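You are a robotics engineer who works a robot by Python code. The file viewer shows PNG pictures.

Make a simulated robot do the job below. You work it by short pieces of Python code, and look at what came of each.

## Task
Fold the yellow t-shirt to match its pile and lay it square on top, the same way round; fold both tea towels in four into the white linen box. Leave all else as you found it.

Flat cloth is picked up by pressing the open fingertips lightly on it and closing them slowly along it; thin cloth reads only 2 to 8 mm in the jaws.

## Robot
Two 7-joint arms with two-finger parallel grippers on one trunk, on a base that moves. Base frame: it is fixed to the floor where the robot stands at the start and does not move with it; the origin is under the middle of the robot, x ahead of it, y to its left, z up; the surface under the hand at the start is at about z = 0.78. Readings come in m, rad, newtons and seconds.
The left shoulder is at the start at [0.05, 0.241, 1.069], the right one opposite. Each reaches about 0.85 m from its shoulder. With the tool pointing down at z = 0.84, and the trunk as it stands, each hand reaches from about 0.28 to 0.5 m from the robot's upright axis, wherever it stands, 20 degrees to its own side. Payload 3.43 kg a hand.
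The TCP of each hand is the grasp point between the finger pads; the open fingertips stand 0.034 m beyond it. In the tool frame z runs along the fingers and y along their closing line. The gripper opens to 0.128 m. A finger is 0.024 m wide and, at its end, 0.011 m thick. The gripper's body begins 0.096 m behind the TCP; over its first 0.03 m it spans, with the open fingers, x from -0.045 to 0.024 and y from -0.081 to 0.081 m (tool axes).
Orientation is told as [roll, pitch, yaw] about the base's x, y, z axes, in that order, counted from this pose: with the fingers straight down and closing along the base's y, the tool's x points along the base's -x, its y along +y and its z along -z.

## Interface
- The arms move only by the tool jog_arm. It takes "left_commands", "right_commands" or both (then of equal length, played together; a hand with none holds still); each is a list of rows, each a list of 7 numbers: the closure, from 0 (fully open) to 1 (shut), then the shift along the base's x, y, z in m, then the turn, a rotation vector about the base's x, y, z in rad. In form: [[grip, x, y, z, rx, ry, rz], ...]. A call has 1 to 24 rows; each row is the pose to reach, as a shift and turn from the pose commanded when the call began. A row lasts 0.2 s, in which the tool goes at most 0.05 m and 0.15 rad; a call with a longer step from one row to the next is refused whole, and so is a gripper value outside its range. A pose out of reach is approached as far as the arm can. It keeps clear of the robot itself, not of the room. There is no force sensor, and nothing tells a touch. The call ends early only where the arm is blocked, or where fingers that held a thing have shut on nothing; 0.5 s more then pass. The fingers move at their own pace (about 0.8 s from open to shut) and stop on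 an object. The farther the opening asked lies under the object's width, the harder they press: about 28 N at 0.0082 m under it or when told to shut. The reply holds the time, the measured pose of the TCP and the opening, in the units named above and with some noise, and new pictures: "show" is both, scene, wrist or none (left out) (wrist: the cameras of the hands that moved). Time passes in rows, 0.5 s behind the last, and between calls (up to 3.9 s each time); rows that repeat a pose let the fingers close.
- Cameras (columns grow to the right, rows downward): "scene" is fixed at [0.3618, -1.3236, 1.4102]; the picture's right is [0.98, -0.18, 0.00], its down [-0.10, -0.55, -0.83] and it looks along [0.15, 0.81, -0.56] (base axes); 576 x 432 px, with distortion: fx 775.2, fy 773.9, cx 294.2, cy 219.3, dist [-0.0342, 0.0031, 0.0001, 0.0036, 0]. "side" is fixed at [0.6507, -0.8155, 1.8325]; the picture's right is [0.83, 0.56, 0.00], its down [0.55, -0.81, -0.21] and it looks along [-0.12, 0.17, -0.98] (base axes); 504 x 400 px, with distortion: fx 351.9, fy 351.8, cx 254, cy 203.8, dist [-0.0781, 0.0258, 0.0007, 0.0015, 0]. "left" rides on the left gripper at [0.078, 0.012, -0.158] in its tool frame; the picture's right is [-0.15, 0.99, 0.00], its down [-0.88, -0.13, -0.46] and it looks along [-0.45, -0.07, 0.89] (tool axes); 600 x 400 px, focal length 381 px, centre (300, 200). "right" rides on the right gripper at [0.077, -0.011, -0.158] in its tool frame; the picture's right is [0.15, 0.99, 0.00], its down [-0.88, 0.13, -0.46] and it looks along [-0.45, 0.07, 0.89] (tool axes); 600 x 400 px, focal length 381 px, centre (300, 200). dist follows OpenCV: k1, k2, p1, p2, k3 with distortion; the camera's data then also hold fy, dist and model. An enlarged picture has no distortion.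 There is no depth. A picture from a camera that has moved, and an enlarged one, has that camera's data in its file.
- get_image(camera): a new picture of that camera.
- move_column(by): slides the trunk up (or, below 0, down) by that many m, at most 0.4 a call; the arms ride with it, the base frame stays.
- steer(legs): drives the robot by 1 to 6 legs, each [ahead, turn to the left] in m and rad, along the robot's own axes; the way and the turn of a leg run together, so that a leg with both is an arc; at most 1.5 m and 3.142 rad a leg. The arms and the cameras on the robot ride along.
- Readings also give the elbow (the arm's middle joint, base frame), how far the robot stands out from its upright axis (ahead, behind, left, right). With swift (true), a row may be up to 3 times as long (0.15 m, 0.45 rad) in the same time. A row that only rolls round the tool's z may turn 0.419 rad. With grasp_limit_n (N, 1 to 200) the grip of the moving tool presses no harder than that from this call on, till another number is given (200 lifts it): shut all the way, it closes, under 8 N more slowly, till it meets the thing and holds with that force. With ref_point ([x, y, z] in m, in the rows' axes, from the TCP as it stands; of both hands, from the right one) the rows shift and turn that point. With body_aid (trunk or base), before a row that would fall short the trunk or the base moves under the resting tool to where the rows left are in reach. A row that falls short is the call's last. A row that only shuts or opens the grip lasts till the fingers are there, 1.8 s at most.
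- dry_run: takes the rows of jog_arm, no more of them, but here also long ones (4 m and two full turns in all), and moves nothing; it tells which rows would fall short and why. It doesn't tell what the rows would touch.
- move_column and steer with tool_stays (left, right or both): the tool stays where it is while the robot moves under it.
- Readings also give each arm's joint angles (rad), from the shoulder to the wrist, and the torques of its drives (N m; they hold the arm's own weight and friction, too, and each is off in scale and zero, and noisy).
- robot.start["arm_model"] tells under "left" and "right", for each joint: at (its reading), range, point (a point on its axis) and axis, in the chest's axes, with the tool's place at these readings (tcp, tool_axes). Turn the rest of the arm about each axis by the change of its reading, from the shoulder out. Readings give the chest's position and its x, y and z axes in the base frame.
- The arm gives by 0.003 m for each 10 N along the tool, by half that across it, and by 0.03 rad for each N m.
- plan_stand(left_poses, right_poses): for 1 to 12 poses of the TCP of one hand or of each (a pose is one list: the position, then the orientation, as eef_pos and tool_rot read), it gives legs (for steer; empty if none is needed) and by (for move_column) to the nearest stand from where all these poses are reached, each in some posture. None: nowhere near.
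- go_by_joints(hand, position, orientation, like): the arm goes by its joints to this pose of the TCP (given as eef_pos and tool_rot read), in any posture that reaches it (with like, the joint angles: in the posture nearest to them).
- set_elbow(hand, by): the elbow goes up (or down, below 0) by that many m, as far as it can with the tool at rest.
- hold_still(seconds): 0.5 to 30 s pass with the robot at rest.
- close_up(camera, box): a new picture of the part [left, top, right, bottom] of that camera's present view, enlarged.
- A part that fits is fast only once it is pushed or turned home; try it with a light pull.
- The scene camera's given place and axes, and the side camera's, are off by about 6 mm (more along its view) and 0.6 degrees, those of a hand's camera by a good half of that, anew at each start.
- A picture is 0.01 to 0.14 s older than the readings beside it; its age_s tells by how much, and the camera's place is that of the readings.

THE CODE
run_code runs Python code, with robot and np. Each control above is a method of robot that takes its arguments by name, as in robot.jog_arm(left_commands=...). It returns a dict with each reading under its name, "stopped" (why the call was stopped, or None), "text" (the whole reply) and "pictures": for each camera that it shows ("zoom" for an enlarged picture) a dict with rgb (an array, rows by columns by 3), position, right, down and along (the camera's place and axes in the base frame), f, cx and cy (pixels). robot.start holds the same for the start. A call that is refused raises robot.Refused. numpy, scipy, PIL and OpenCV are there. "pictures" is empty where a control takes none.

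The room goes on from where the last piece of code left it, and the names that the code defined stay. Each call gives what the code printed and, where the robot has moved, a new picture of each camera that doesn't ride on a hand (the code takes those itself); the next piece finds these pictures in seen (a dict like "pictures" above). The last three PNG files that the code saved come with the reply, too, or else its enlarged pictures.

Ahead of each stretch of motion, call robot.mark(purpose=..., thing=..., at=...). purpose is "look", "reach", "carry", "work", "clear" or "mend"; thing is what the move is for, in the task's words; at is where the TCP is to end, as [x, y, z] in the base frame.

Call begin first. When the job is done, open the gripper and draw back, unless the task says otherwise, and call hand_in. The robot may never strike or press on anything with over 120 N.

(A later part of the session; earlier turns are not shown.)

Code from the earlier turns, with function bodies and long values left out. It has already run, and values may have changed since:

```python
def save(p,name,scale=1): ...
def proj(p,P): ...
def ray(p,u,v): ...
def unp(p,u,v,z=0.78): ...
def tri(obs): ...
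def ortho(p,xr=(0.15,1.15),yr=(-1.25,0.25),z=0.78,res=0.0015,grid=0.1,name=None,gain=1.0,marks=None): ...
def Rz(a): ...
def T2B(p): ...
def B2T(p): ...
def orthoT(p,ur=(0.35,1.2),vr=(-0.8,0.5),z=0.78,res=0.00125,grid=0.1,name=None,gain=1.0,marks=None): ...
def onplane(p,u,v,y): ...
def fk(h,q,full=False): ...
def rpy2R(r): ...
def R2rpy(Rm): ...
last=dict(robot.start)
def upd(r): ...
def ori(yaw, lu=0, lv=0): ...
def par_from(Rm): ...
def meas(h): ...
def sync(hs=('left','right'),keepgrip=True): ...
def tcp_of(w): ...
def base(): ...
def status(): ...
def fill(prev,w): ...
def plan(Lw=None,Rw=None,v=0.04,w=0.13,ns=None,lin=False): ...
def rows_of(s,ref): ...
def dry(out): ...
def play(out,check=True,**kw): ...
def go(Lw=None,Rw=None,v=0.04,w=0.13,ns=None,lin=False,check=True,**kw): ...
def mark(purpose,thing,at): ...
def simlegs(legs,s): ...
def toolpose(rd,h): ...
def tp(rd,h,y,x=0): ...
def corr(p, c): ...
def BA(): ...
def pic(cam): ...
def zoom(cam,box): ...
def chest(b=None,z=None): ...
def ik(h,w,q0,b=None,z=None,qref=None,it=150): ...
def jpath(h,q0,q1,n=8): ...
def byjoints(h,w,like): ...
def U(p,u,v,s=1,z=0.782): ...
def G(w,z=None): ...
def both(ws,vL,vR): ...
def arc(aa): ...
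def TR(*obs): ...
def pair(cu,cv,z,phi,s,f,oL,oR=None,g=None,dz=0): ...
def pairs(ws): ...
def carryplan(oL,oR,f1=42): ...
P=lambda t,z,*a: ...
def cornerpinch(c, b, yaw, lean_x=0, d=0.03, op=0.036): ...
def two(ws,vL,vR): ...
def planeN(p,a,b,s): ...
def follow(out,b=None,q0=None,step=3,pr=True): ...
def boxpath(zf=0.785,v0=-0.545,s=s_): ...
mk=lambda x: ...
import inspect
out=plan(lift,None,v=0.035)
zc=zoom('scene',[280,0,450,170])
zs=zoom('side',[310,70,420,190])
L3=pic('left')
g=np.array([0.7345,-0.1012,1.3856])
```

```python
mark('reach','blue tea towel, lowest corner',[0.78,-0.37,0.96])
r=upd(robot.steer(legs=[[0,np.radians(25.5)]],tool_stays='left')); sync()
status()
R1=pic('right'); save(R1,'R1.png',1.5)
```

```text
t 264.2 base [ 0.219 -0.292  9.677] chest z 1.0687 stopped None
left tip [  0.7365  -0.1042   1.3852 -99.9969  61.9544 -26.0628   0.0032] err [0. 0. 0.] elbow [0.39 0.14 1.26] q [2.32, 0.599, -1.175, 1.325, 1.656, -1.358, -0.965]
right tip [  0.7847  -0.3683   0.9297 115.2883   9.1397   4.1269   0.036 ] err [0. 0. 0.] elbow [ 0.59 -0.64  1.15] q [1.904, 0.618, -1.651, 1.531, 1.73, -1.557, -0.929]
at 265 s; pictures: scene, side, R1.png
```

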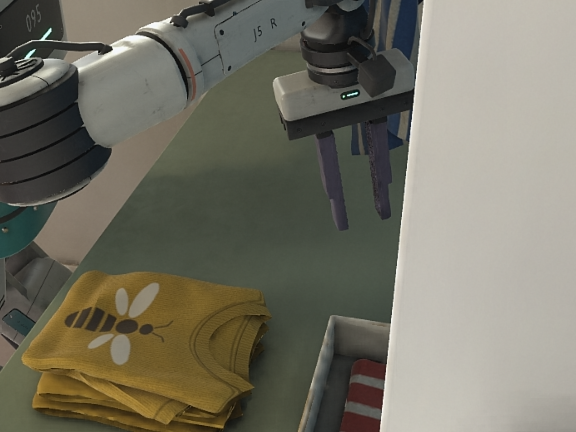

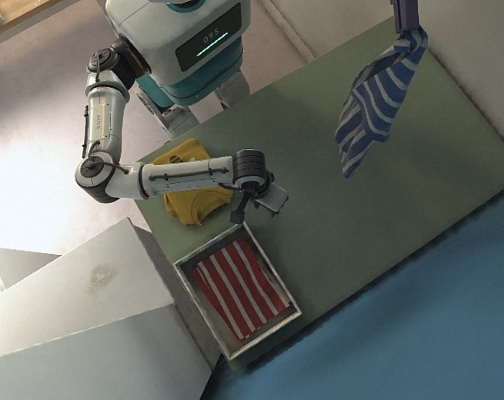

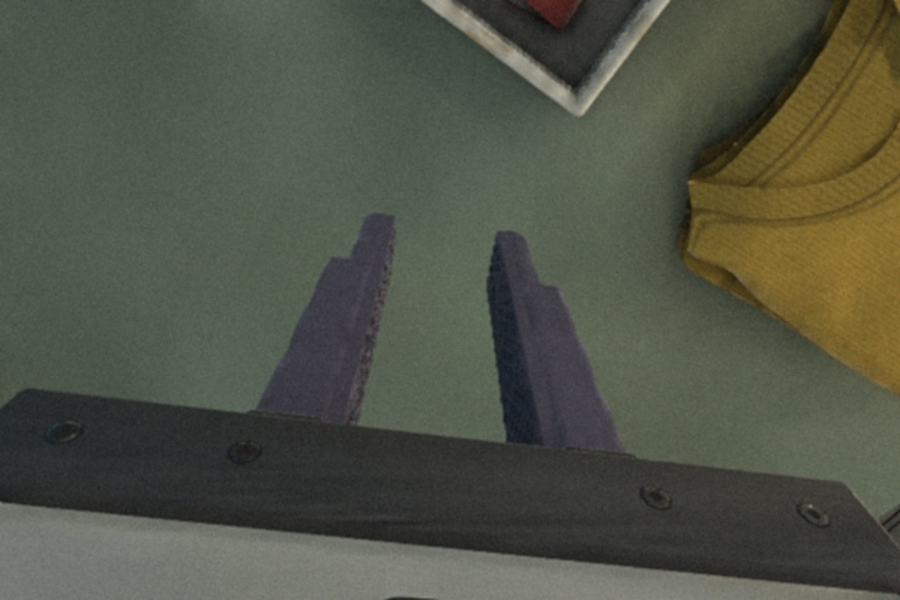

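```python
low=[[0.705,-0.165,1.37,-97,60,-25,0],[0.69,-0.18,1.338,-95,58,-25],[0.69,-0.12,1.295,-92,55,-21],[0.695,0.0,1.225,-88,48,-16]]
out=plan(low,None,v=[0.025,0.015,0.025,0.03])
r=follow(out)
mark('work','blue tea towel',[0.695,0.0,1.225])
play(out)
status()
zs=zoom('side',[290,70,420,200]); save(zs,'zs.png',1.8)
zc=zoom('scene',[240,40,430,220]); save(zc,'zc.png',1.6)
```

```text
left [   0.74   -0.1     1.39 -100.     61.95  -26.06] [ 2.32  0.6  -1.18  1.33  1.66 -1.36 -0.96] 0.0 el [0.39 0.14 1.26] cam [0.6  0.06 1.44]
left [  0.7   -0.16   1.37 -97.    60.   -25.  ] [ 2.37  0.53 -1.19  1.44  1.65 -1.39 -0.72] 0.0 el [0.39 0.12 1.27] cam [ 0.57 -0.    1.43]
left [  0.69  -0.18   1.34 -95.    58.   -25.  ] [ 2.35  0.56 -1.2   1.57  1.65 -1.39 -0.59] 0.0 el [0.39 0.13 1.27] cam [ 0.55 -0.02  1.4 ]
left [  0.69  -0.12   1.3  -92.    55.   -21.  ] [ 2.3   0.71 -1.21  1.67  1.69 -1.43 -0.62] 0.0 el [0.38 0.17 1.24] cam [0.55 0.04 1.37]
left [  0.69  -0.05   1.25 -89.46  51.1  -17.77] [ 2.23  0.86 -1.22  1.7   1.73 -1.47 -0.73] 0.0 el [0.36 0.2  1.21] cam [0.55 0.1  1.34]
left [  0.7    0.     1.23 -88.    48.   -16.  ] [ 2.18  0.95 -1.24  1.68  1.75 -1.5  -0.83] 0.0 el [0.34 0.22 1.19] cam [0.56 0.14 1.32]
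t 268.2 base [ 0.219 -0.292  9.677] chest z 1.0679 stopped None
left tip [  0.6947  -0.0006   1.2247 -88.2383  47.6638 -16.1072   0.0032] err [-0.0003 -0.0006 -0.0003] elbow [0.35 0.22 1.18] q [2.168, 0.944, -1.211, 1.67, 1.747, -1.518, -0.836]
right tip [  0.7847  -0.3684   0.9296 115.2883   9.1397   4.1269   0.036 ] err [ 0.     -0.0001 -0.0001] elbow [ 0.59 -0.64  1.15] q [1.904, 0.618, -1.651, 1.529, 1.731, -1.559, -0.929]
at 269 s; pictures: scene, side, zs.png, zc.png
```

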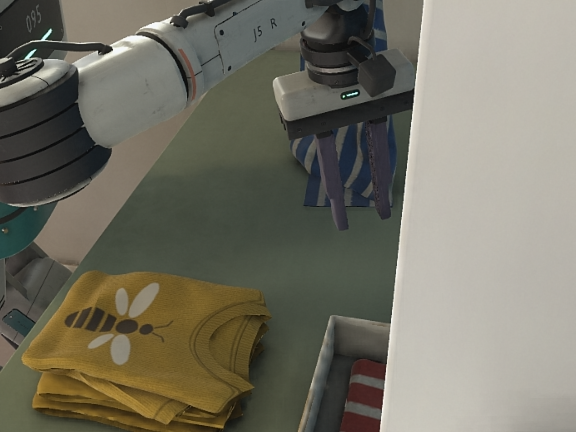

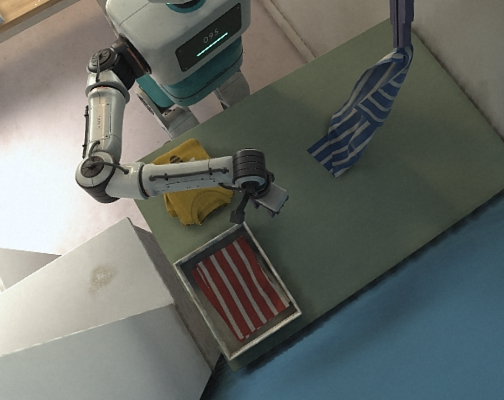

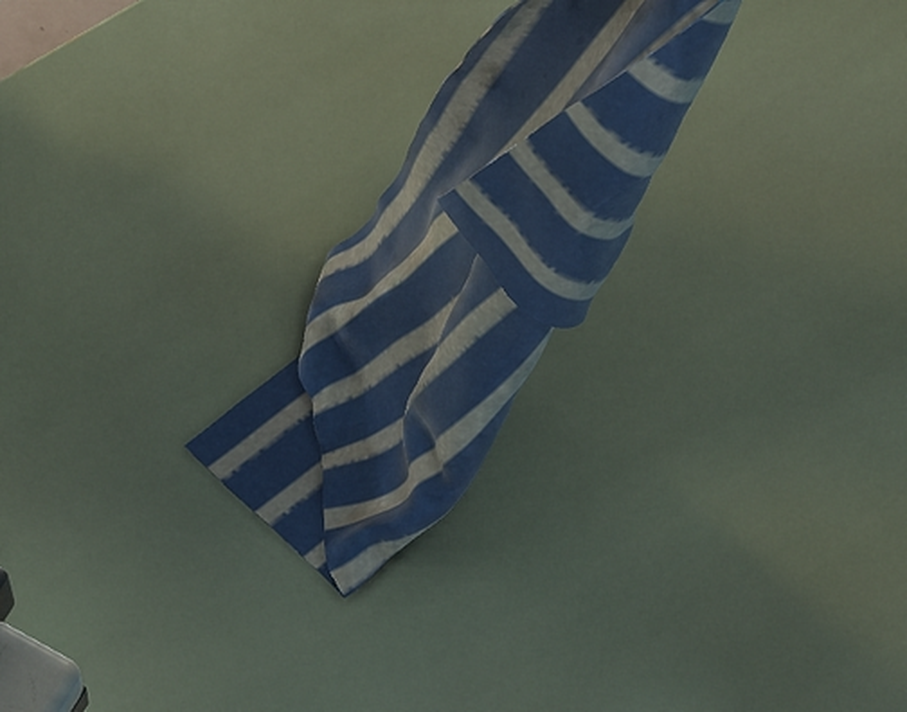

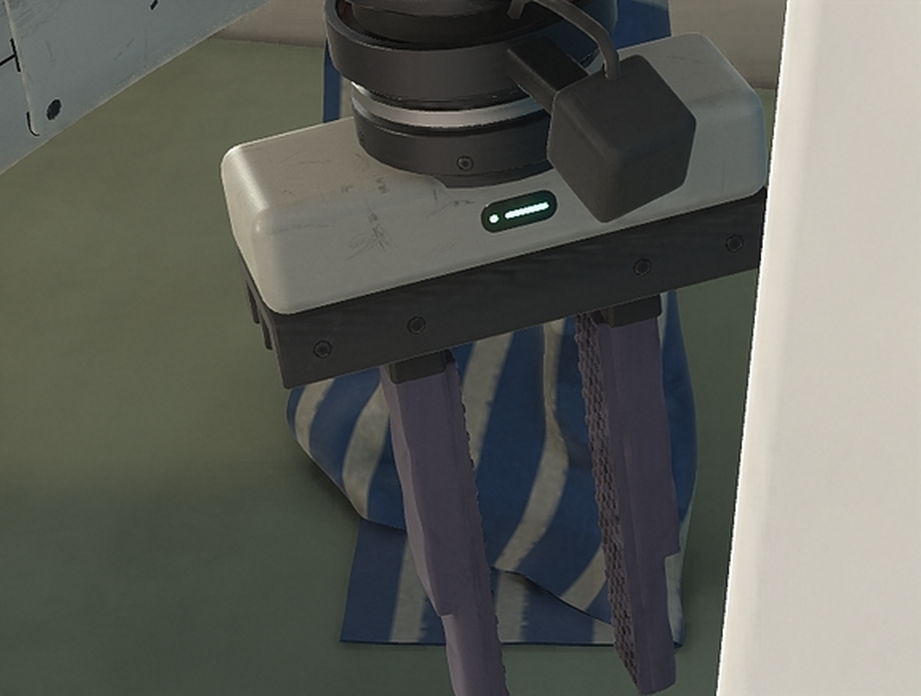

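```python
C=U(zs,185,445,1.8,0.781); e1=U(zs,345,597,1.8,0.781); e2=U(zs,297,358,1.8,0.781)
print(C,e1,e2, U(zc,340,641,1.6,0.781),U(zc,358,522,1.6,0.781),U(zc,683,645,1.6,0.781))
print(TR((zs,185,445,1.8),(zc,340,641,1.6)))
d1=(e1-C)[:2]/np.linalg.norm((e1-C)[:2]); d2=(e2-C)[:2]/np.linalg.norm((e2-C)[:2])
bis=(d1+d2)/np.linalg.norm(d1+d2); print(d1,d2,bis,np.degrees(np.arctan2(-bis[0],bis[1])))
for lx in [0,10,-10]:
    print(lx,cornerpinch(C[:2],bis,135,lean_x=lx))
```

```text
[ 0.671  -0.1395  0.781 ] [ 0.7974 -0.1127  0.781 ] [ 0.661  -0.0526  0.781 ] [ 0.6716 -0.1406  0.781 ] [ 0.6603 -0.0546  0.781 ] [ 0.798  -0.1133  0.781 ]
(array([ 0.671 , -0.1391,  0.78  ]), np.float64(0.4))
[0.9783 0.2074] [-0.1143  0.9934] [0.584  0.8118] -35.732349712245224
0 ([[np.float64(0.6780079955357683), np.float64(-0.12975895290173317), np.float64(0.8), 135, np.float64(1.167999255961367), np.float64(1.623507849711141), 0.036], [np.float64(0.6780079955357683), np.float64(-0.12975895290173317), np.float64(0.786)], [np.float64(0.6780079955357683), np.float64(-0.12975895290173317), np.float64(0.7788)]], [[np.float64(0.6879359892114398), np.float64(-0.11595913617918847), np.float64(0.779), 135, np.float64(1.7519988839420506), np.float64(2.435261774566712), 0.002], [None, None, None, None, None, None, 0], [None, None, None, None, None, None, 0]])
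10 ([[np.float64(0.6780079955357683), np.float64(-0.12975895290173317), np.float64(0.8020837781320032), 135, np.float64(9.285538504517072), np.float64(-4.216488430095694), 0.036], [np.float64(0.6780079955357683), np.float64(-0.12975895290173317), np.float64(0.7880837781320031)], [np.float64(0.6780079955357683), np.float64(-0.12975895290173317), np.float64(0.7808837781320032)]], [[np.float64(0.6879359892114398), np.float64(-0.11595913617918847), np.float64(0.7810837781320031), 135, np.float64(9.869538132497755), np.float64(-3.404734505240124), 0.002], [None, None, None, None, None, None, 0], [None, None, None, None, None, None, 0]])
-10 ([[np.float64(0.6780079955357683), np.float64(-0.12975895290173317), np.float64(0.8020837781320032), 135, np.float64(-6.949539992594338), np.float64(7.463504129517975), 0.036], [np.float64(0.6780079955357683), np.float64(-0.12975895290173317), np.float64(0.7880837781320031)], [np.float64(0.6780079955357683), np.float64(-0.12975895290173317), np.float64(0.7808837781320032)]], [[np.float64(0.6879359892114398), np.float64(-0.11595913617918847), np.float64(0.7810837781320031), 135, np.float64(-6.365540364613654), np.float64(8.275258054373547), 0.002], [None, None, None, None, None, None, 0], [None, None, None, None, None, None, 0]])
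at 269 s; pictures: none, as the robot has not moved
```

```python
for z in [0.93,0.95,0.97]:
    p=U(zs,440,200,1.8,z); print('D',p,np.linalg.norm(p-np.array([0.695,0,1.225])))
for z in [0.80,0.83,0.86]:
    p=U(zs,330,255,1.8,z); print('B',p,np.linalg.norm(p-np.array([0.695,0,1.225])))
C=np.array([0.6712,-0.1395])
dn,sh=cornerpinch(C,bis,144.3,lean_x=0)
pre=[[0.69,-0.19,0.86,140,4,5,0.036]]
out=plan(None,pre+dn,v=[0.04,0.03,0.01,0.004])
r=follow(out)
print(dry(out))
```

```text
D [ 0.6648 -0.0017  0.93  ] 0.29654667423527115
D [ 0.6705 -0.0125  0.95  ] 0.27637203187008647
D [ 0.6761 -0.0232  0.97  ] 0.2567497809151939
B [ 0.6225 -0.0072  0.8   ] 0.4311995941556532
B [ 0.6311 -0.0211  0.83  ] 0.4006911778414894
B [ 0.6397 -0.0351  0.86  ] 0.3708302846316628
right [  0.78  -0.37   0.93 115.29   9.14   4.13] [ 1.9   0.62 -1.65  1.53  1.73 -1.56 -0.93] 0.0 el [ 0.59 -0.64  1.15] cam [ 0.8  -0.47  1.13]
right [  0.72  -0.27   0.9  130.56   6.65   4.89] [ 1.86  0.41 -1.64  1.59  1.74 -1.51 -0.93] 0.0 el [ 0.61 -0.58  1.15] cam [ 0.77 -0.36  1.1 ]
right [  0.69  -0.19   0.86 140.     4.     5.  ] [ 1.78  0.19 -1.65  1.48  1.72 -1.45 -0.99] 0.0 el [ 0.62 -0.51  1.13] cam [ 0.75 -0.27  1.06]
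right [  0.68  -0.13   0.8  144.3    1.17   1.62] [ 1.67 -0.07 -1.71  1.19  1.7  -1.44 -1.1 ] 0.0 el [ 0.61 -0.43  1.1 ] cam [ 0.76 -0.19  1.  ]
right [  0.68  -0.13   0.78 144.3    1.17   1.62] [ 1.64 -0.07 -1.73  1.19  1.68 -1.41 -1.1 ] 0.0 el [ 0.61 -0.43  1.09] cam [ 0.76 -0.19  0.98]
right [  0.68  -0.13   0.78 144.3    1.17   1.62] [ 1.64 -0.08 -1.73  1.19  1.68 -1.41 -1.1 ] 0.0 el [ 0.61 -0.43  1.09] cam [ 0.76 -0.19  0.98]
every row is in reach
at 271 s; pictures: scene, side
```

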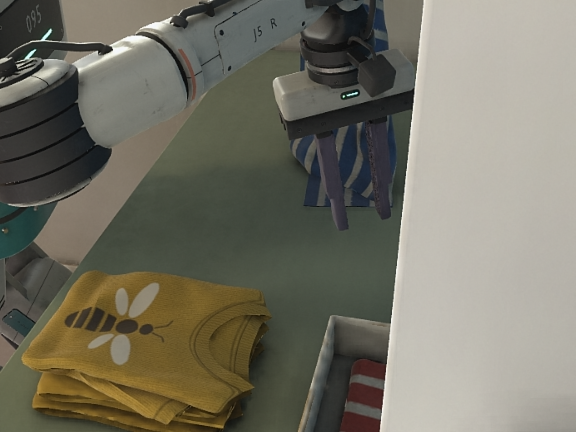

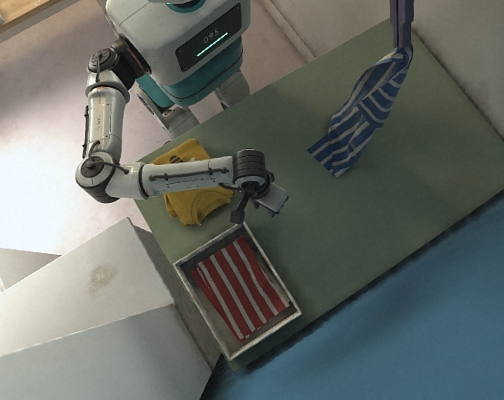

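```python
mark('reach','blue tea towel, lowest corner',[0.688,-0.116,0.813])
play(out)
status()
R2=pic('right'); save(R2,'R2.png',1.5)
go(None,sh,ns=[6,1,1],lin=True)
status()
R3=zoom('right',[200,80,420,230]); save(R3,'R3.png',1.5)
```

```text
t 273.4 base [ 0.219 -0.292  9.677] chest z 1.0688 stopped None
left tip [  0.6943  -0.0001   1.2251 -88.2458  47.7806 -16.0556   0.0032] err [-0.0007 -0.0001  0.0001] elbow [0.35 0.22 1.18] q [2.168, 0.946, -1.211, 1.672, 1.745, -1.517, -0.836]
right tip [  0.6784  -0.1297   0.7813 144.0909   1.1505   1.7843   0.0356] err [0.0002 0.0001 0.0025] elbow [ 0.61 -0.43  1.08] q [1.627, -0.072, -1.716, 1.185, 1.665, -1.422, -1.094]
t 280.2 base [ 0.219 -0.292  9.677] chest z 1.0686 stopped None
left tip [  0.6943  -0.0003   1.2251 -88.2458  47.7806 -16.0556   0.0032] err [-0.0007 -0.0003  0.0001] elbow [0.35 0.22 1.18] q [2.168, 0.946, -1.211, 1.672, 1.745, -1.517, -0.836]
right tip [  0.6881  -0.1164   0.7817 144.3824   1.7949   2.3087   0.0018] err [-0.     -0.0005  0.0027] elbow [ 0.6  -0.42  1.08] q [1.618, -0.117, -1.709, 1.101, 1.656, -1.419, -1.138]
at 280 s; pictures: scene, side, R2.png, R3.png
```

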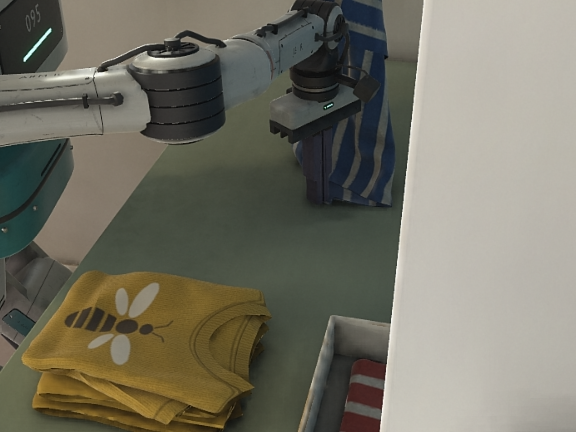

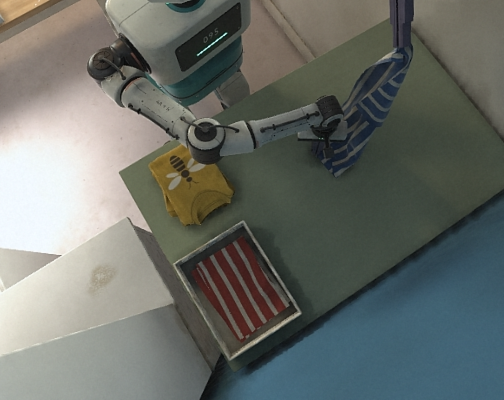

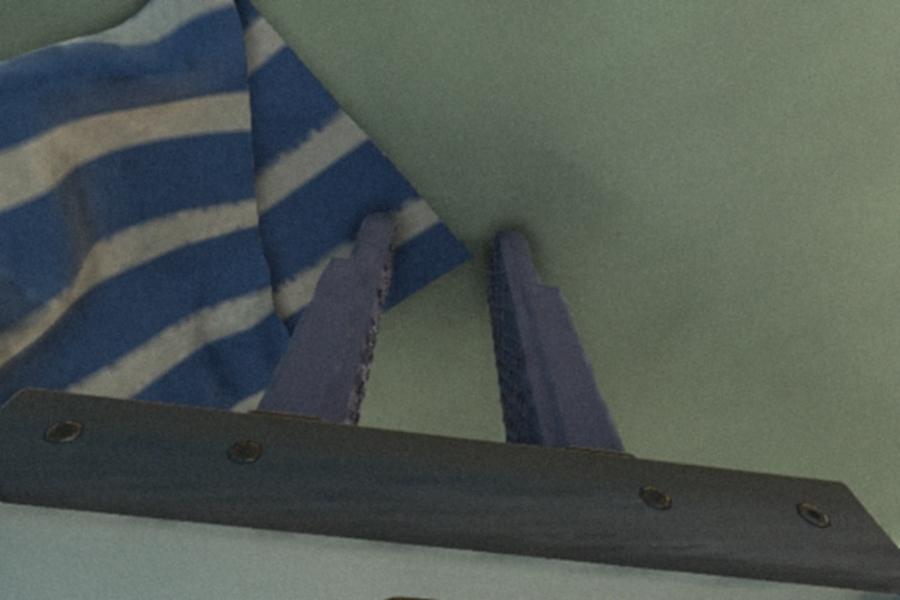

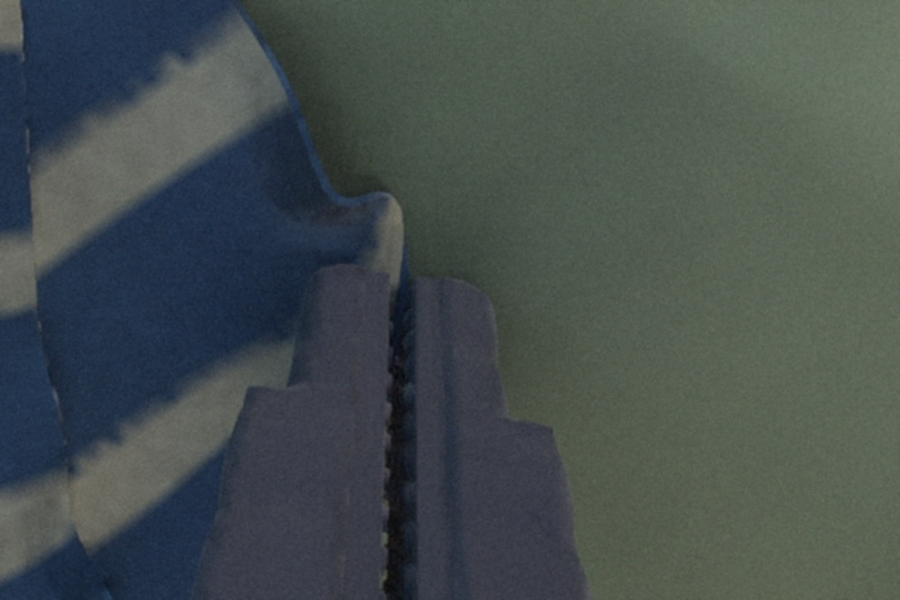

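```python
Lw=[[0.71,0.03,1.215,-88,45,-18,0],[0.735,0.11,1.17,-89,36,-23],[0.745,0.17,1.12,-90,28,-26]]
Rw=[[0.695,-0.14,0.87,138,6,7,0],[0.725,-0.25,1.02,112,18,19],[0.745,-0.34,1.12,90,26,28]]
out=plan(Lw,Rw,v=0.035)
r=follow(out)
print(dry(out))
for a,b in zip(Lw,Rw): print(np.linalg.norm(np.array(a[:3])-np.array(b[:3])))
```

```text
left [  0.7    0.     1.23 -88.    48.   -16.  ] [ 2.17  0.95 -1.21  1.67  1.74 -1.51 -0.83] 0.0 el [0.34 0.22 1.18] cam [0.56 0.14 1.32]
left [  0.71   0.03   1.22 -88.    45.   -18.  ] [ 2.13  0.96 -1.22  1.55  1.78 -1.53 -0.96] 0.0 el [0.35 0.22 1.18] cam [0.58 0.18 1.32]
left [  0.72   0.07   1.2  -88.35  40.92 -20.46] [ 2.08  0.96 -1.23  1.39  1.83 -1.56 -1.12] 0.0 el [0.35 0.22 1.17] cam [0.61 0.23 1.3 ]
left [  0.74   0.11   1.17 -89.    36.   -23.  ] [ 2.03  0.94 -1.24  1.19  1.88 -1.63 -1.3 ] 0.0 el [0.36 0.22 1.16] cam [0.63 0.27 1.28]
left [  0.74   0.15   1.13 -89.72  30.16 -25.28] [ 1.99  0.88 -1.27  0.91  1.89 -1.72 -1.51] 0.0 el [0.38 0.21 1.16] cam [0.66 0.33 1.25]
left [  0.74   0.17   1.12 -90.    28.   -26.  ] [ 1.98  0.85 -1.28  0.79  1.89 -1.76 -1.6 ] 0.0 el [0.39 0.2  1.16] cam [0.67 0.34 1.23]
right [  0.69  -0.12   0.78 144.3    1.75   2.44] [ 1.61 -0.12 -1.71  1.1   1.65 -1.41 -1.14] 0.0 el [ 0.6  -0.42  1.08] cam [ 0.76 -0.18  0.98]
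right [  0.7   -0.14   0.87 138.     6.     7.  ] [ 1.77  0.05 -1.62  1.34  1.68 -1.45 -0.95] 0.0 el [ 0.61 -0.47  1.13] cam [ 0.75 -0.23  1.07]
right [  0.71  -0.19   0.95 126.62  11.72  12.68] [ 1.89  0.28 -1.54  1.57  1.7  -1.45 -0.73] 0.0 el [ 0.61 -0.54  1.16] cam [ 0.73 -0.31  1.13]
right [  0.72  -0.25   1.02 112.    18.    19.  ] [ 1.98  0.54 -1.46  1.73  1.72 -1.44 -0.54] 0.0 el [ 0.59 -0.62  1.18] cam [ 0.71 -0.4   1.18]
right [ 0.74 -0.32  1.1  95.88 24.   25.67] [ 2.06  0.77 -1.37  1.77  1.78 -1.45 -0.39] 0.0 el [ 0.55 -0.69  1.18] cam [ 0.68 -0.49  1.22]
right [ 0.74 -0.34  1.12 90.   26.   28.  ] [ 2.08  0.84 -1.34  1.77  1.8  -1.45 -0.35] 0.0 el [ 0.54 -0.71  1.18] cam [ 0.67 -0.52  1.23]
every row is in reach
0.3849025850783547
0.3901281840626231
0.51
at 280 s; pictures: scene, side
```

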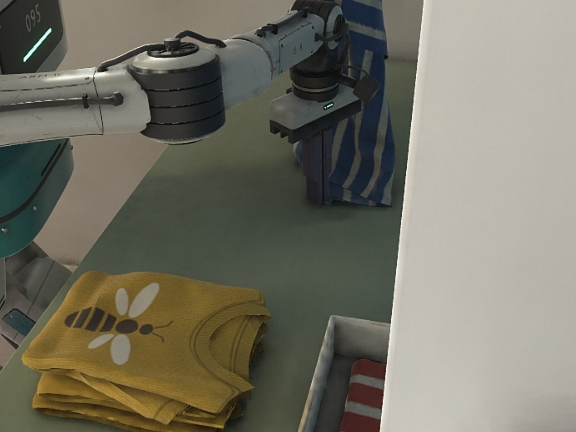

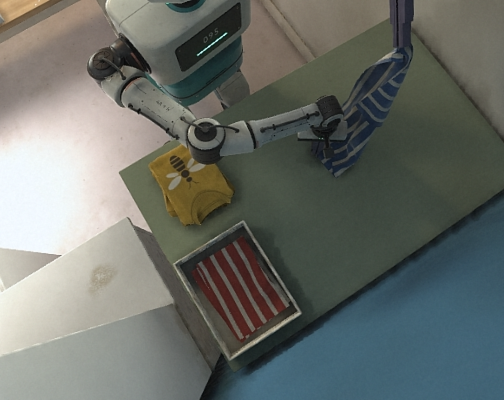

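```python
mark('work','blue tea towel',[0.745,-0.34,1.12])
play(out)
status()
zs=zoom('side',[250,50,450,210]); save(zs,'zs.png',1.8)
zc=zoom('scene',[200,0,430,230]); save(zc,'zc.png',1.6)
```

```text
t 284.0 base [ 0.219 -0.292  9.677] chest z 1.0692 stopped None
left tip [  0.7447   0.171    1.121  -89.9818  28.0972 -26.033    0.0032] err [-0.0003  0.001   0.001 ] elbow [0.39 0.2  1.16] q [1.979, 0.846, -1.267, 0.794, 1.881, -1.763, -1.6]
right tip [ 0.7449 -0.3397  1.1199 90.203  25.6637 27.9861  0.0018] err [-0.0001  0.0003 -0.0001] elbow [ 0.54 -0.71  1.18] q [2.105, 0.84, -1.377, 1.765, 1.822, -1.438, -0.361]
at 285 s; pictures: scene, side, zs.png, zc.png
```

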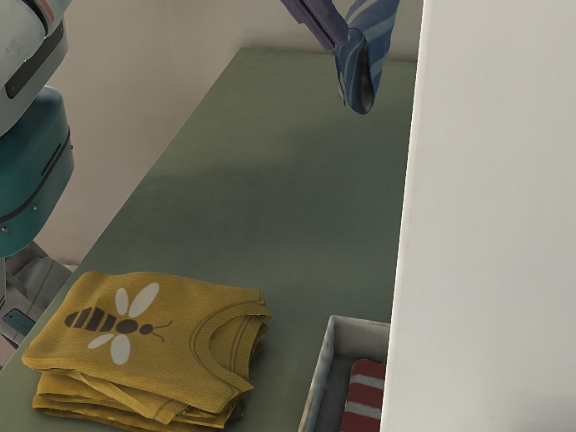

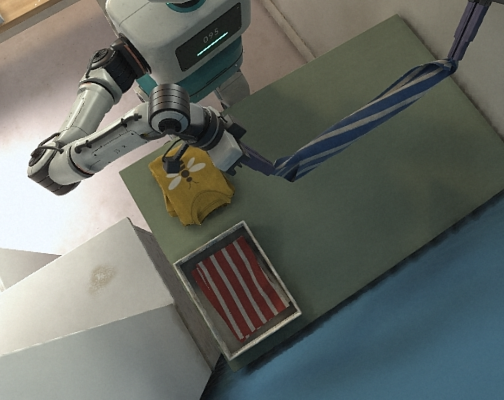

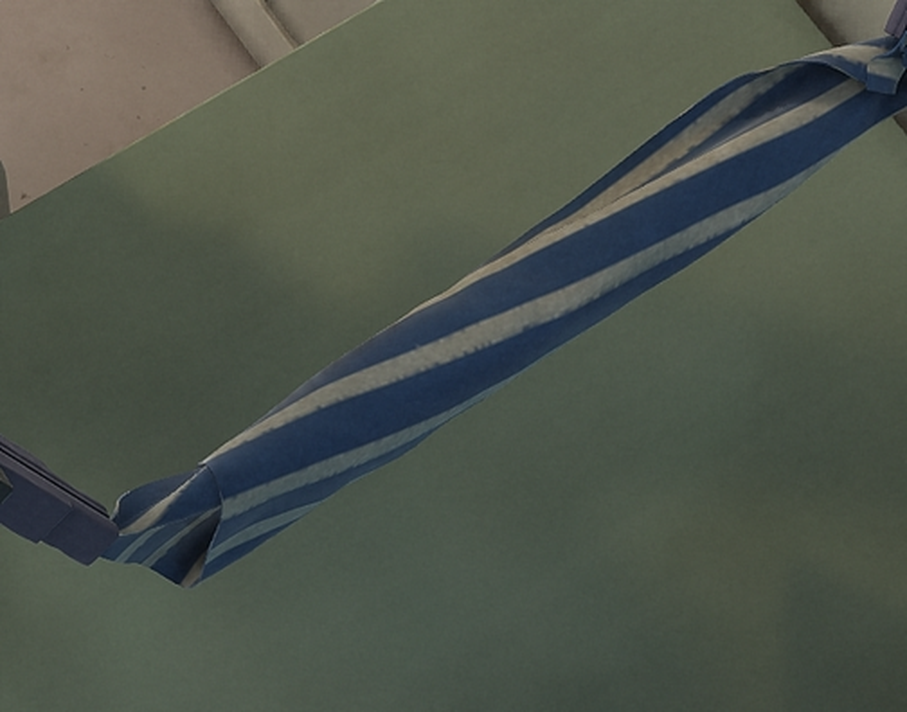

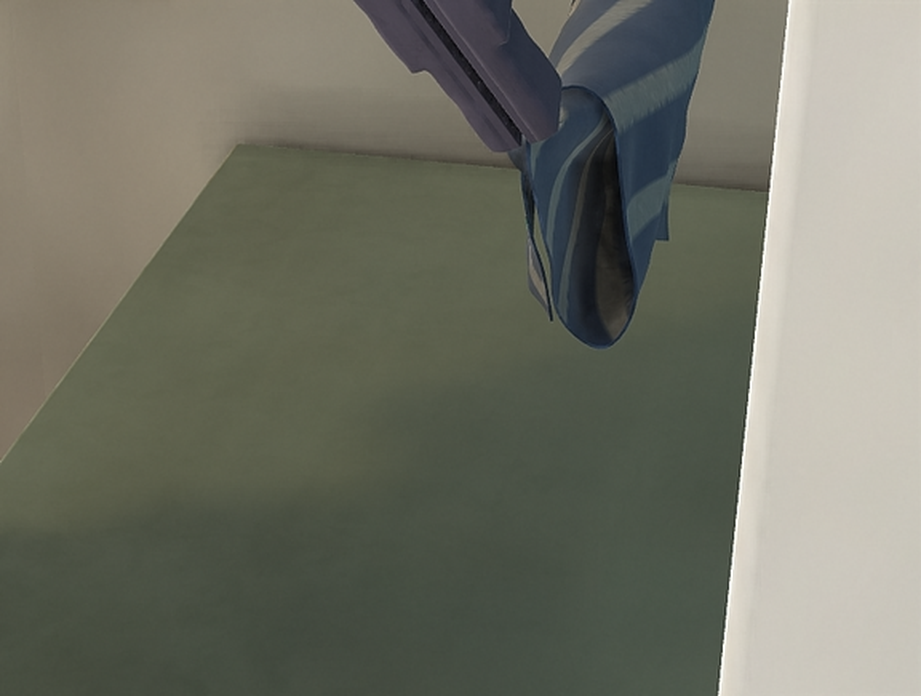

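```python
L4=pic('left'); save(L4,'L4.png',1.8)
R4=pic('right'); save(R4,'R4.png',1.8)
zc=zoom('scene',[300,0,420,130]); save(zc,'zc.png',1.8)
```

```text
at 286 s; pictures: L4.png, R4.png, zc.png
```

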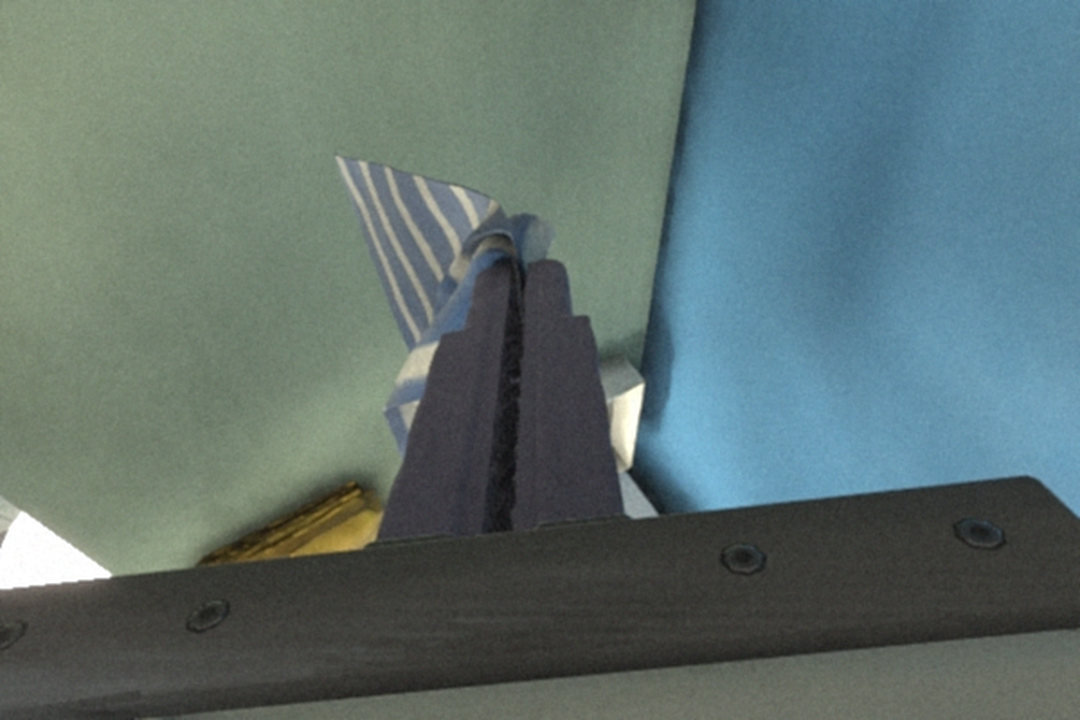

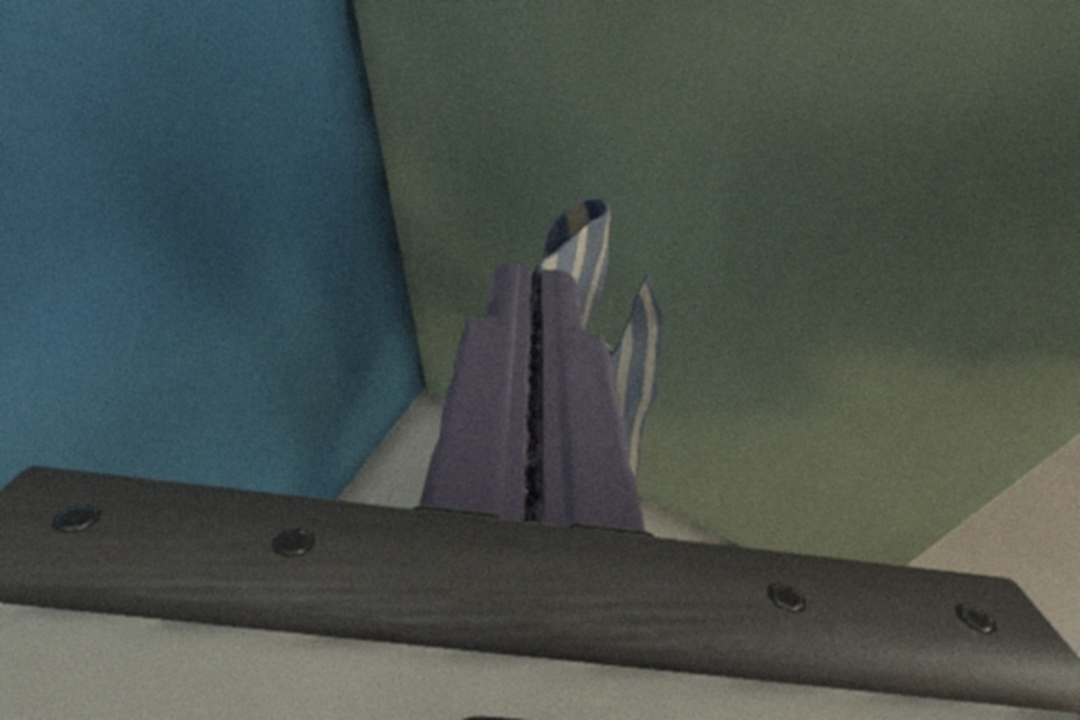

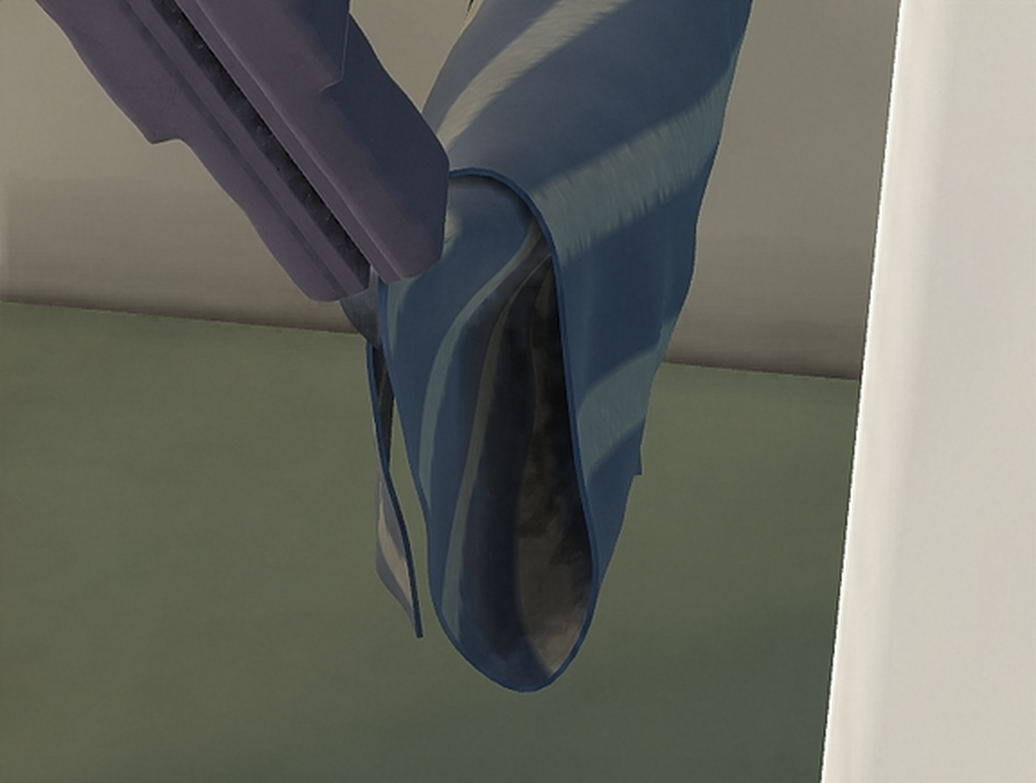

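```python
print('D',TR((L4,337,155,1.8),(zc,641,474,1.8)))
print('B',TR((R4,646,278,1.8),(zc,421,637,1.8)))
print('loop',TR((R4,597,200,1.8),(zc,530,691,1.8)))
def two2(ws):
    return [[w[0],w[3],w[2],-90,w[5],-w[6]] for w in ws],[[w[1],w[4],w[2],90,w[5],w[6]] for w in ws]
ws=[(0.74,0.74,1.04,0.17,-0.34,26,26),(0.70,0.70,0.97,0.17,-0.34,20,25),(0.62,0.62,0.89,0.17,-0.34,11,23),(0.55,0.55,0.83,0.17,-0.34,4,20),(0.52,0.52,0.802,0.17,-0.335,2,18)]
Lw,Rw=two2(ws)
out=plan(Lw,Rw,v=0.032)
r=follow(out)
print(dry(out))
```

```text
D (array([0.7467, 0.0831, 0.8908]), np.float64(0.4))
B (array([ 0.7407, -0.2448,  1.0008]), np.float64(4.1))
loop (array([ 0.7679, -0.2947,  1.0159]), np.float64(1.2))
left [  0.74   0.17   1.12 -90.    28.   -26.  ] [ 1.98  0.85 -1.27  0.8   1.88 -1.76 -1.6 ] 0.0 el [0.39 0.2  1.16] cam [0.67 0.34 1.23]
left [  0.74   0.17   1.04 -90.    26.   -26.  ] [ 1.8   0.99 -1.27  1.04  1.92 -1.63 -1.57] 0.0 el [0.36 0.23 1.12] cam [0.67 0.34 1.16]
left [  0.7    0.17   0.97 -90.    20.   -25.  ] [ 1.69  1.12 -1.31  1.24  1.94 -1.59 -1.55] 0.0 el [0.33 0.24 1.09] cam [0.64 0.34 1.1 ]
left [  0.64   0.17   0.91 -90.    13.3  -23.62] [ 1.6   1.27 -1.35  1.44  1.96 -1.57 -1.52] 0.0 el [0.29 0.26 1.08] cam [0.6  0.34 1.05]
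left [  0.57   0.17   0.85 -90.     5.91 -21.07] [ 1.51  1.41 -1.41  1.64  1.93 -1.55 -1.51] 0.0 el [0.24 0.26 1.07] cam [0.55 0.33 1.  ]
left [  0.52   0.17   0.8  -90.     2.   -18.  ] [ 1.45  1.53 -1.47  1.79  1.87 -1.48 -1.5 ] 0.0 el [0.21 0.26 1.07] cam [0.51 0.33 0.96]
right [ 0.74 -0.34  1.12 90.   26.   28.  ] [ 2.11  0.84 -1.38  1.77  1.82 -1.44 -0.36] 0.0 el [ 0.54 -0.71  1.19] cam [ 0.67 -0.52  1.23]
right [ 0.74 -0.34  1.04 90.   26.   26.  ] [ 2.    0.92 -1.45  1.97  1.69 -1.32 -0.27] 0.0 el [ 0.53 -0.72  1.16] cam [ 0.67 -0.51  1.16]
right [ 0.7  -0.34  0.97 90.   20.   25.  ] [ 1.91  0.97 -1.5   2.12  1.67 -1.26 -0.19] 0.0 el [ 0.53 -0.73  1.13] cam [ 0.64 -0.51  1.1 ]
right [ 0.64 -0.34  0.91 90.   13.3  23.62] [ 1.84  1.01 -1.56  2.28  1.65 -1.22 -0.09] 0.0 el [ 0.53 -0.74  1.12] cam [ 0.6  -0.51  1.05]
right [ 0.57 -0.34  0.85 90.    5.91 21.07] [ 1.76  0.99 -1.64  2.43  1.58 -1.19  0.06] 0.0 el [ 0.54 -0.74  1.1 ] cam [ 0.55 -0.5   1.  ]
right [ 0.52 -0.34  0.8  90.    2.   18.  ] [ 1.67  0.9  -1.72  2.48  1.44 -1.18  0.25] 0.019 el [ 0.56 -0.71  1.09] cam [ 0.51 -0.49  0.96]
every row is in reach
at 286 s; pictures: scene, side
```

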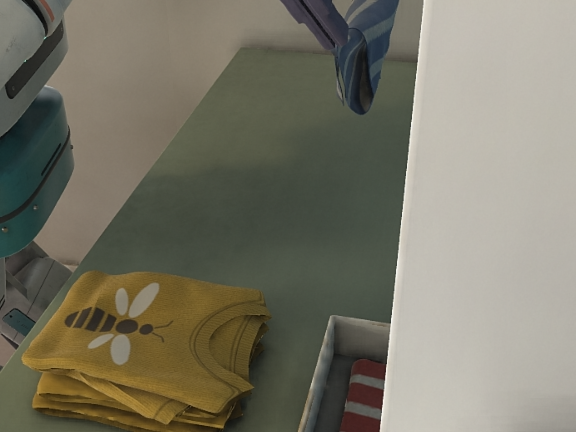

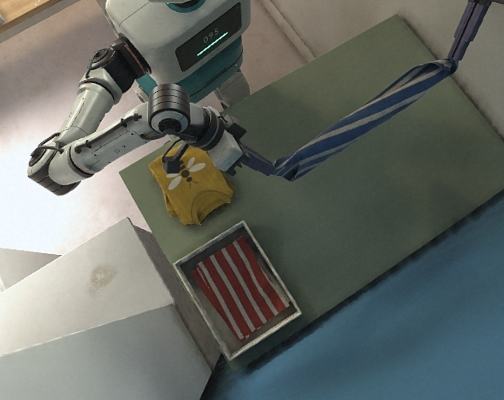

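```python
ws=[(0.73,0.73,1.045,0.165,-0.335,25,25),(0.695,0.70,0.975,0.163,-0.335,19,23),(0.62,0.635,0.895,0.16,-0.335,11,19),(0.55,0.575,0.83,0.158,-0.335,4,15),(0.515,0.55,0.80,0.155,-0.333,2,13)]
Lw,Rw=two2(ws); Rw[-1][2]=0.815; Rw[-2][2]=0.84
out=plan(Lw,Rw,v=0.032)
r=follow(out,step=6)
mark('work','blue tea towel',[0.515,0.155,0.83])
play(out)
status()
zs=zoom('side',[230,40,430,200]); save(zs,'zs.png',1.8)
zc=zoom('scene',[130,60,430,290]); save(zc,'zc.png',1.8)
```

```text
left [  0.74   0.17   1.12 -90.    28.   -26.  ] [ 1.98  0.85 -1.27  0.8   1.88 -1.76 -1.6 ] 0.0 el [0.39 0.2  1.16] cam [0.67 0.34 1.23]
left [  0.7    0.16   0.98 -90.    19.   -23.  ] [ 1.72  1.12 -1.32  1.28  1.92 -1.61 -1.49] 0.0 el [0.33 0.24 1.1 ] cam [0.64 0.33 1.11]
left [  0.57   0.16   0.85 -90.     5.94 -16.28] [ 1.56  1.41 -1.43  1.74  1.85 -1.54 -1.4 ] 0.0 el [0.25 0.26 1.07] cam [0.55 0.31 1.01]
left [  0.52   0.16   0.8  -90.     2.   -13.  ] [ 1.48  1.53 -1.5   1.92  1.78 -1.47 -1.36] 0.0 el [0.21 0.26 1.07] cam [0.51 0.3  0.97]
right [ 0.74 -0.34  1.12 90.   26.   28.  ] [ 2.11  0.84 -1.38  1.77  1.82 -1.44 -0.36] 0.0 el [ 0.54 -0.71  1.19] cam [ 0.67 -0.52  1.23]
right [ 0.7  -0.34  0.98 90.   19.   23.  ] [ 1.94  0.92 -1.51  2.08  1.7  -1.31 -0.18] 0.0 el [ 0.54 -0.72  1.14] cam [ 0.64 -0.5   1.11]
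right [ 0.59 -0.34  0.86 90.    5.94 16.28] [ 1.8   0.88 -1.64  2.32  1.64 -1.27  0.05] 0.0 el [ 0.56 -0.71  1.12] cam [ 0.57 -0.49  1.02]
right [ 0.55 -0.33  0.82 90.    2.   13.  ] [ 1.74  0.8  -1.71  2.39  1.56 -1.26  0.19] 0.0 el [ 0.57 -0.69  1.1 ] cam [ 0.54 -0.48  0.99]
t 289.2 base [ 0.219 -0.292  9.677] chest z 1.0684 stopped None
left tip [  0.5144   0.1555   0.801  -89.9015   1.9927 -13.12     0.0032] err [-0.0006  0.0005  0.001 ] elbow [0.21 0.26 1.07] q [1.482, 1.536, -1.494, 1.923, 1.78, -1.478, -1.367]
right tip [ 0.5499 -0.3334  0.8145 89.9273  2.1557 13.1211  0.0018] err [-0.0001 -0.0004 -0.0005] elbow [ 0.57 -0.69  1.1 ] q [1.723, 0.81, -1.689, 2.389, 1.557, -1.271, 0.188]
at 289 s; pictures: scene, side, zs.png, zc.png
```

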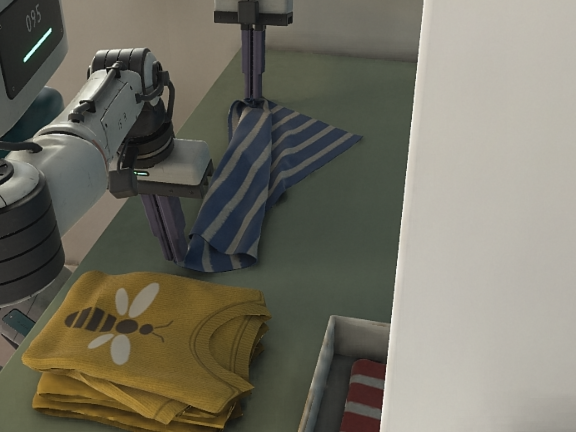

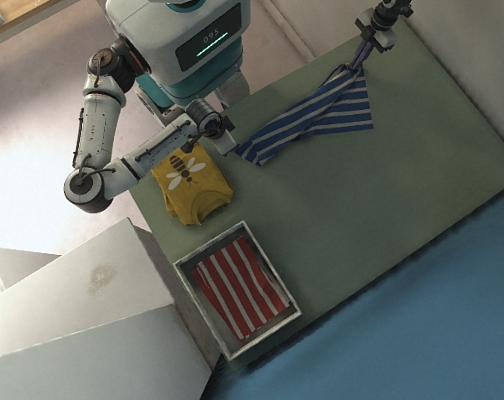

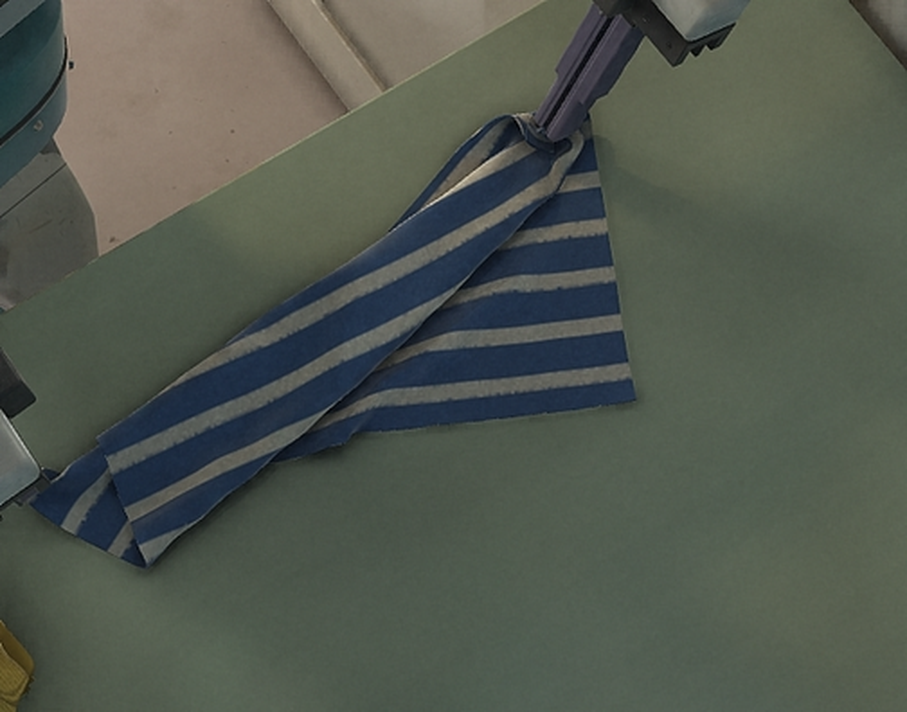

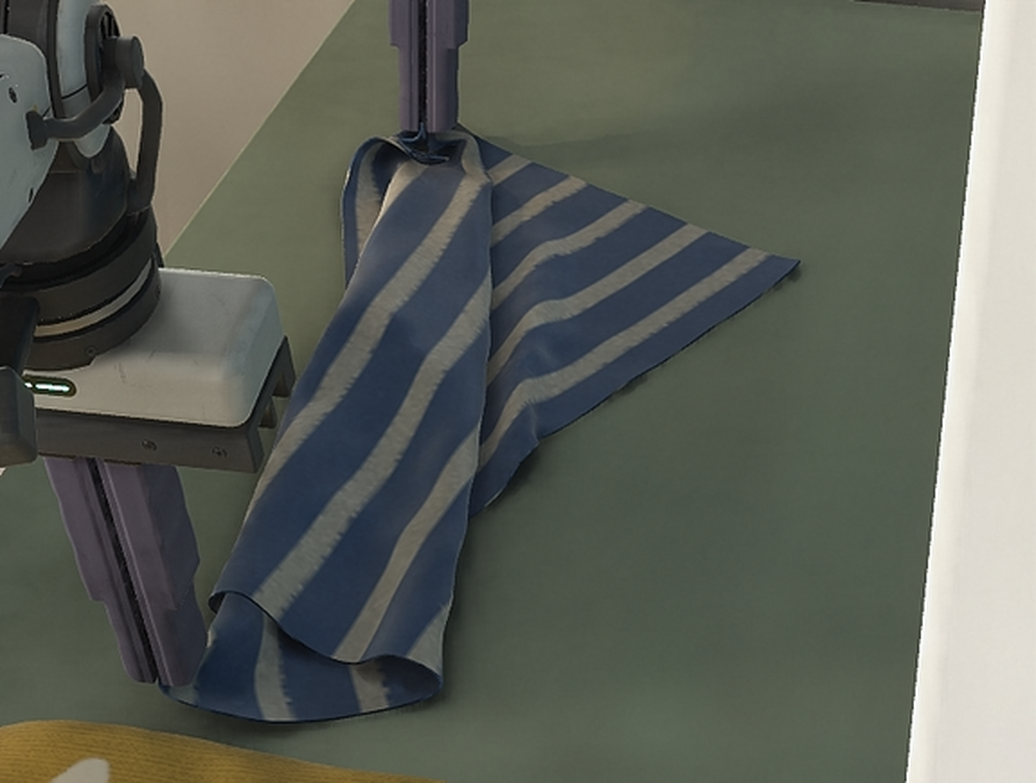

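```python
print(TR((zs,636,401,1.8),(zc,800,261,1.8)))
D=U(zs,636,401,1.8,0.781); e1=U(zs,600,180,1.8,0.781); e2=U(zs,400,428,1.8,0.781)
print(D,e1,e2,U(zc,800,261,1.8,0.781))
d1=(e1-D)[:2]/np.linalg.norm((e1-D)[:2]); d2=(e2-D)[:2]/np.linalg.norm((e2-D)[:2])
bis=(d1+d2)/np.linalg.norm(d1+d2); yw=np.degrees(np.arctan2(-bis[0],bis[1])); print(d1,d2,bis,yw)
print(np.linalg.norm(D-np.array([0.55,-0.3334,0.8145])))
# stripe period
print([U(zs,*p,1.8,0.781) for p in [(629,371),(621,322),(614,274),(606,226),(599,179)]])
yw=yw-180 if yw>0 else yw
dn,sh=cornerpinch(D[:2],bis,yw)
pre=[[0.514,0.158,0.802,-90,2,-13,0.02],[0.53,0.16,0.85,-88,2,-11,0.03],[0.66,0.10,0.85,yw,0,-3,0.036]]
out=plan(pre+dn,None,v=[0.004,0.03,0.04,0.03,0.01,0.004],ns=[3,None,None,None,None,None])
r=follow(out); print(dry(out))
```

```text
(array([0.7243, 0.0846, 0.7833]), np.float64(0.4))
[0.7242 0.0858 0.781 ] [0.5631 0.1692 0.781 ] [ 0.6491 -0.074   0.781 ] [0.7234 0.0889 0.781 ]
[-0.8881  0.4597] [-0.4253 -0.905 ] [-0.947  -0.3211] 108.72902360090289
0.4551884554775087
[array([0.7021, 0.0955, 0.781 ]), array([0.667 , 0.1136, 0.781 ]), array([0.6324, 0.1322, 0.781 ]), array([0.5969, 0.1504, 0.781 ]), array([0.562, 0.169, 0.781])]
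left [  0.52   0.16   0.8  -90.     2.   -13.  ] [ 1.48  1.53 -1.5   1.92  1.78 -1.48 -1.36] 0.0 el [0.21 0.26 1.07] cam [0.51 0.3  0.97]
left [  0.51   0.16   0.8  -90.     2.   -13.  ] [ 1.48  1.54 -1.49  1.92  1.78 -1.48 -1.37] 0.0 el [0.21 0.26 1.07] cam [0.51 0.3  0.97]
left [  0.55   0.15   0.85 -84.54   1.79  -9.23] [ 1.57  1.38 -1.42  1.84  1.76 -1.64 -1.17] 0.0 el [0.25 0.26 1.07] cam [0.54 0.28 1.03]
left [  0.66   0.1    0.85 -71.27   0.    -3.  ] [ 1.61  0.95 -1.46  1.56  1.64 -1.69 -0.8 ] 0.0 el [0.38 0.22 1.08] cam [0.63 0.2  1.04]
left [  0.71   0.08   0.8  -71.27  -1.89  -0.64] [ 1.54  0.73 -1.52  1.3   1.56 -1.62 -0.85] 0.0 el [0.44 0.18 1.06] cam [0.69 0.18 1.  ]
left [  0.71   0.08   0.78 -71.27  -1.89  -0.64] [ 1.51  0.73 -1.53  1.3   1.55 -1.59 -0.85] 0.0 el [0.44 0.18 1.05] cam [0.69 0.18 0.98]
left [  0.71   0.08   0.78 -71.27  -1.89  -0.64] [ 1.51  0.73 -1.53  1.3   1.55 -1.58 -0.85] 0.0 el [0.44 0.18 1.05] cam [0.69 0.18 0.98]
every row is in reach
at 289 s; pictures: scene, side
```

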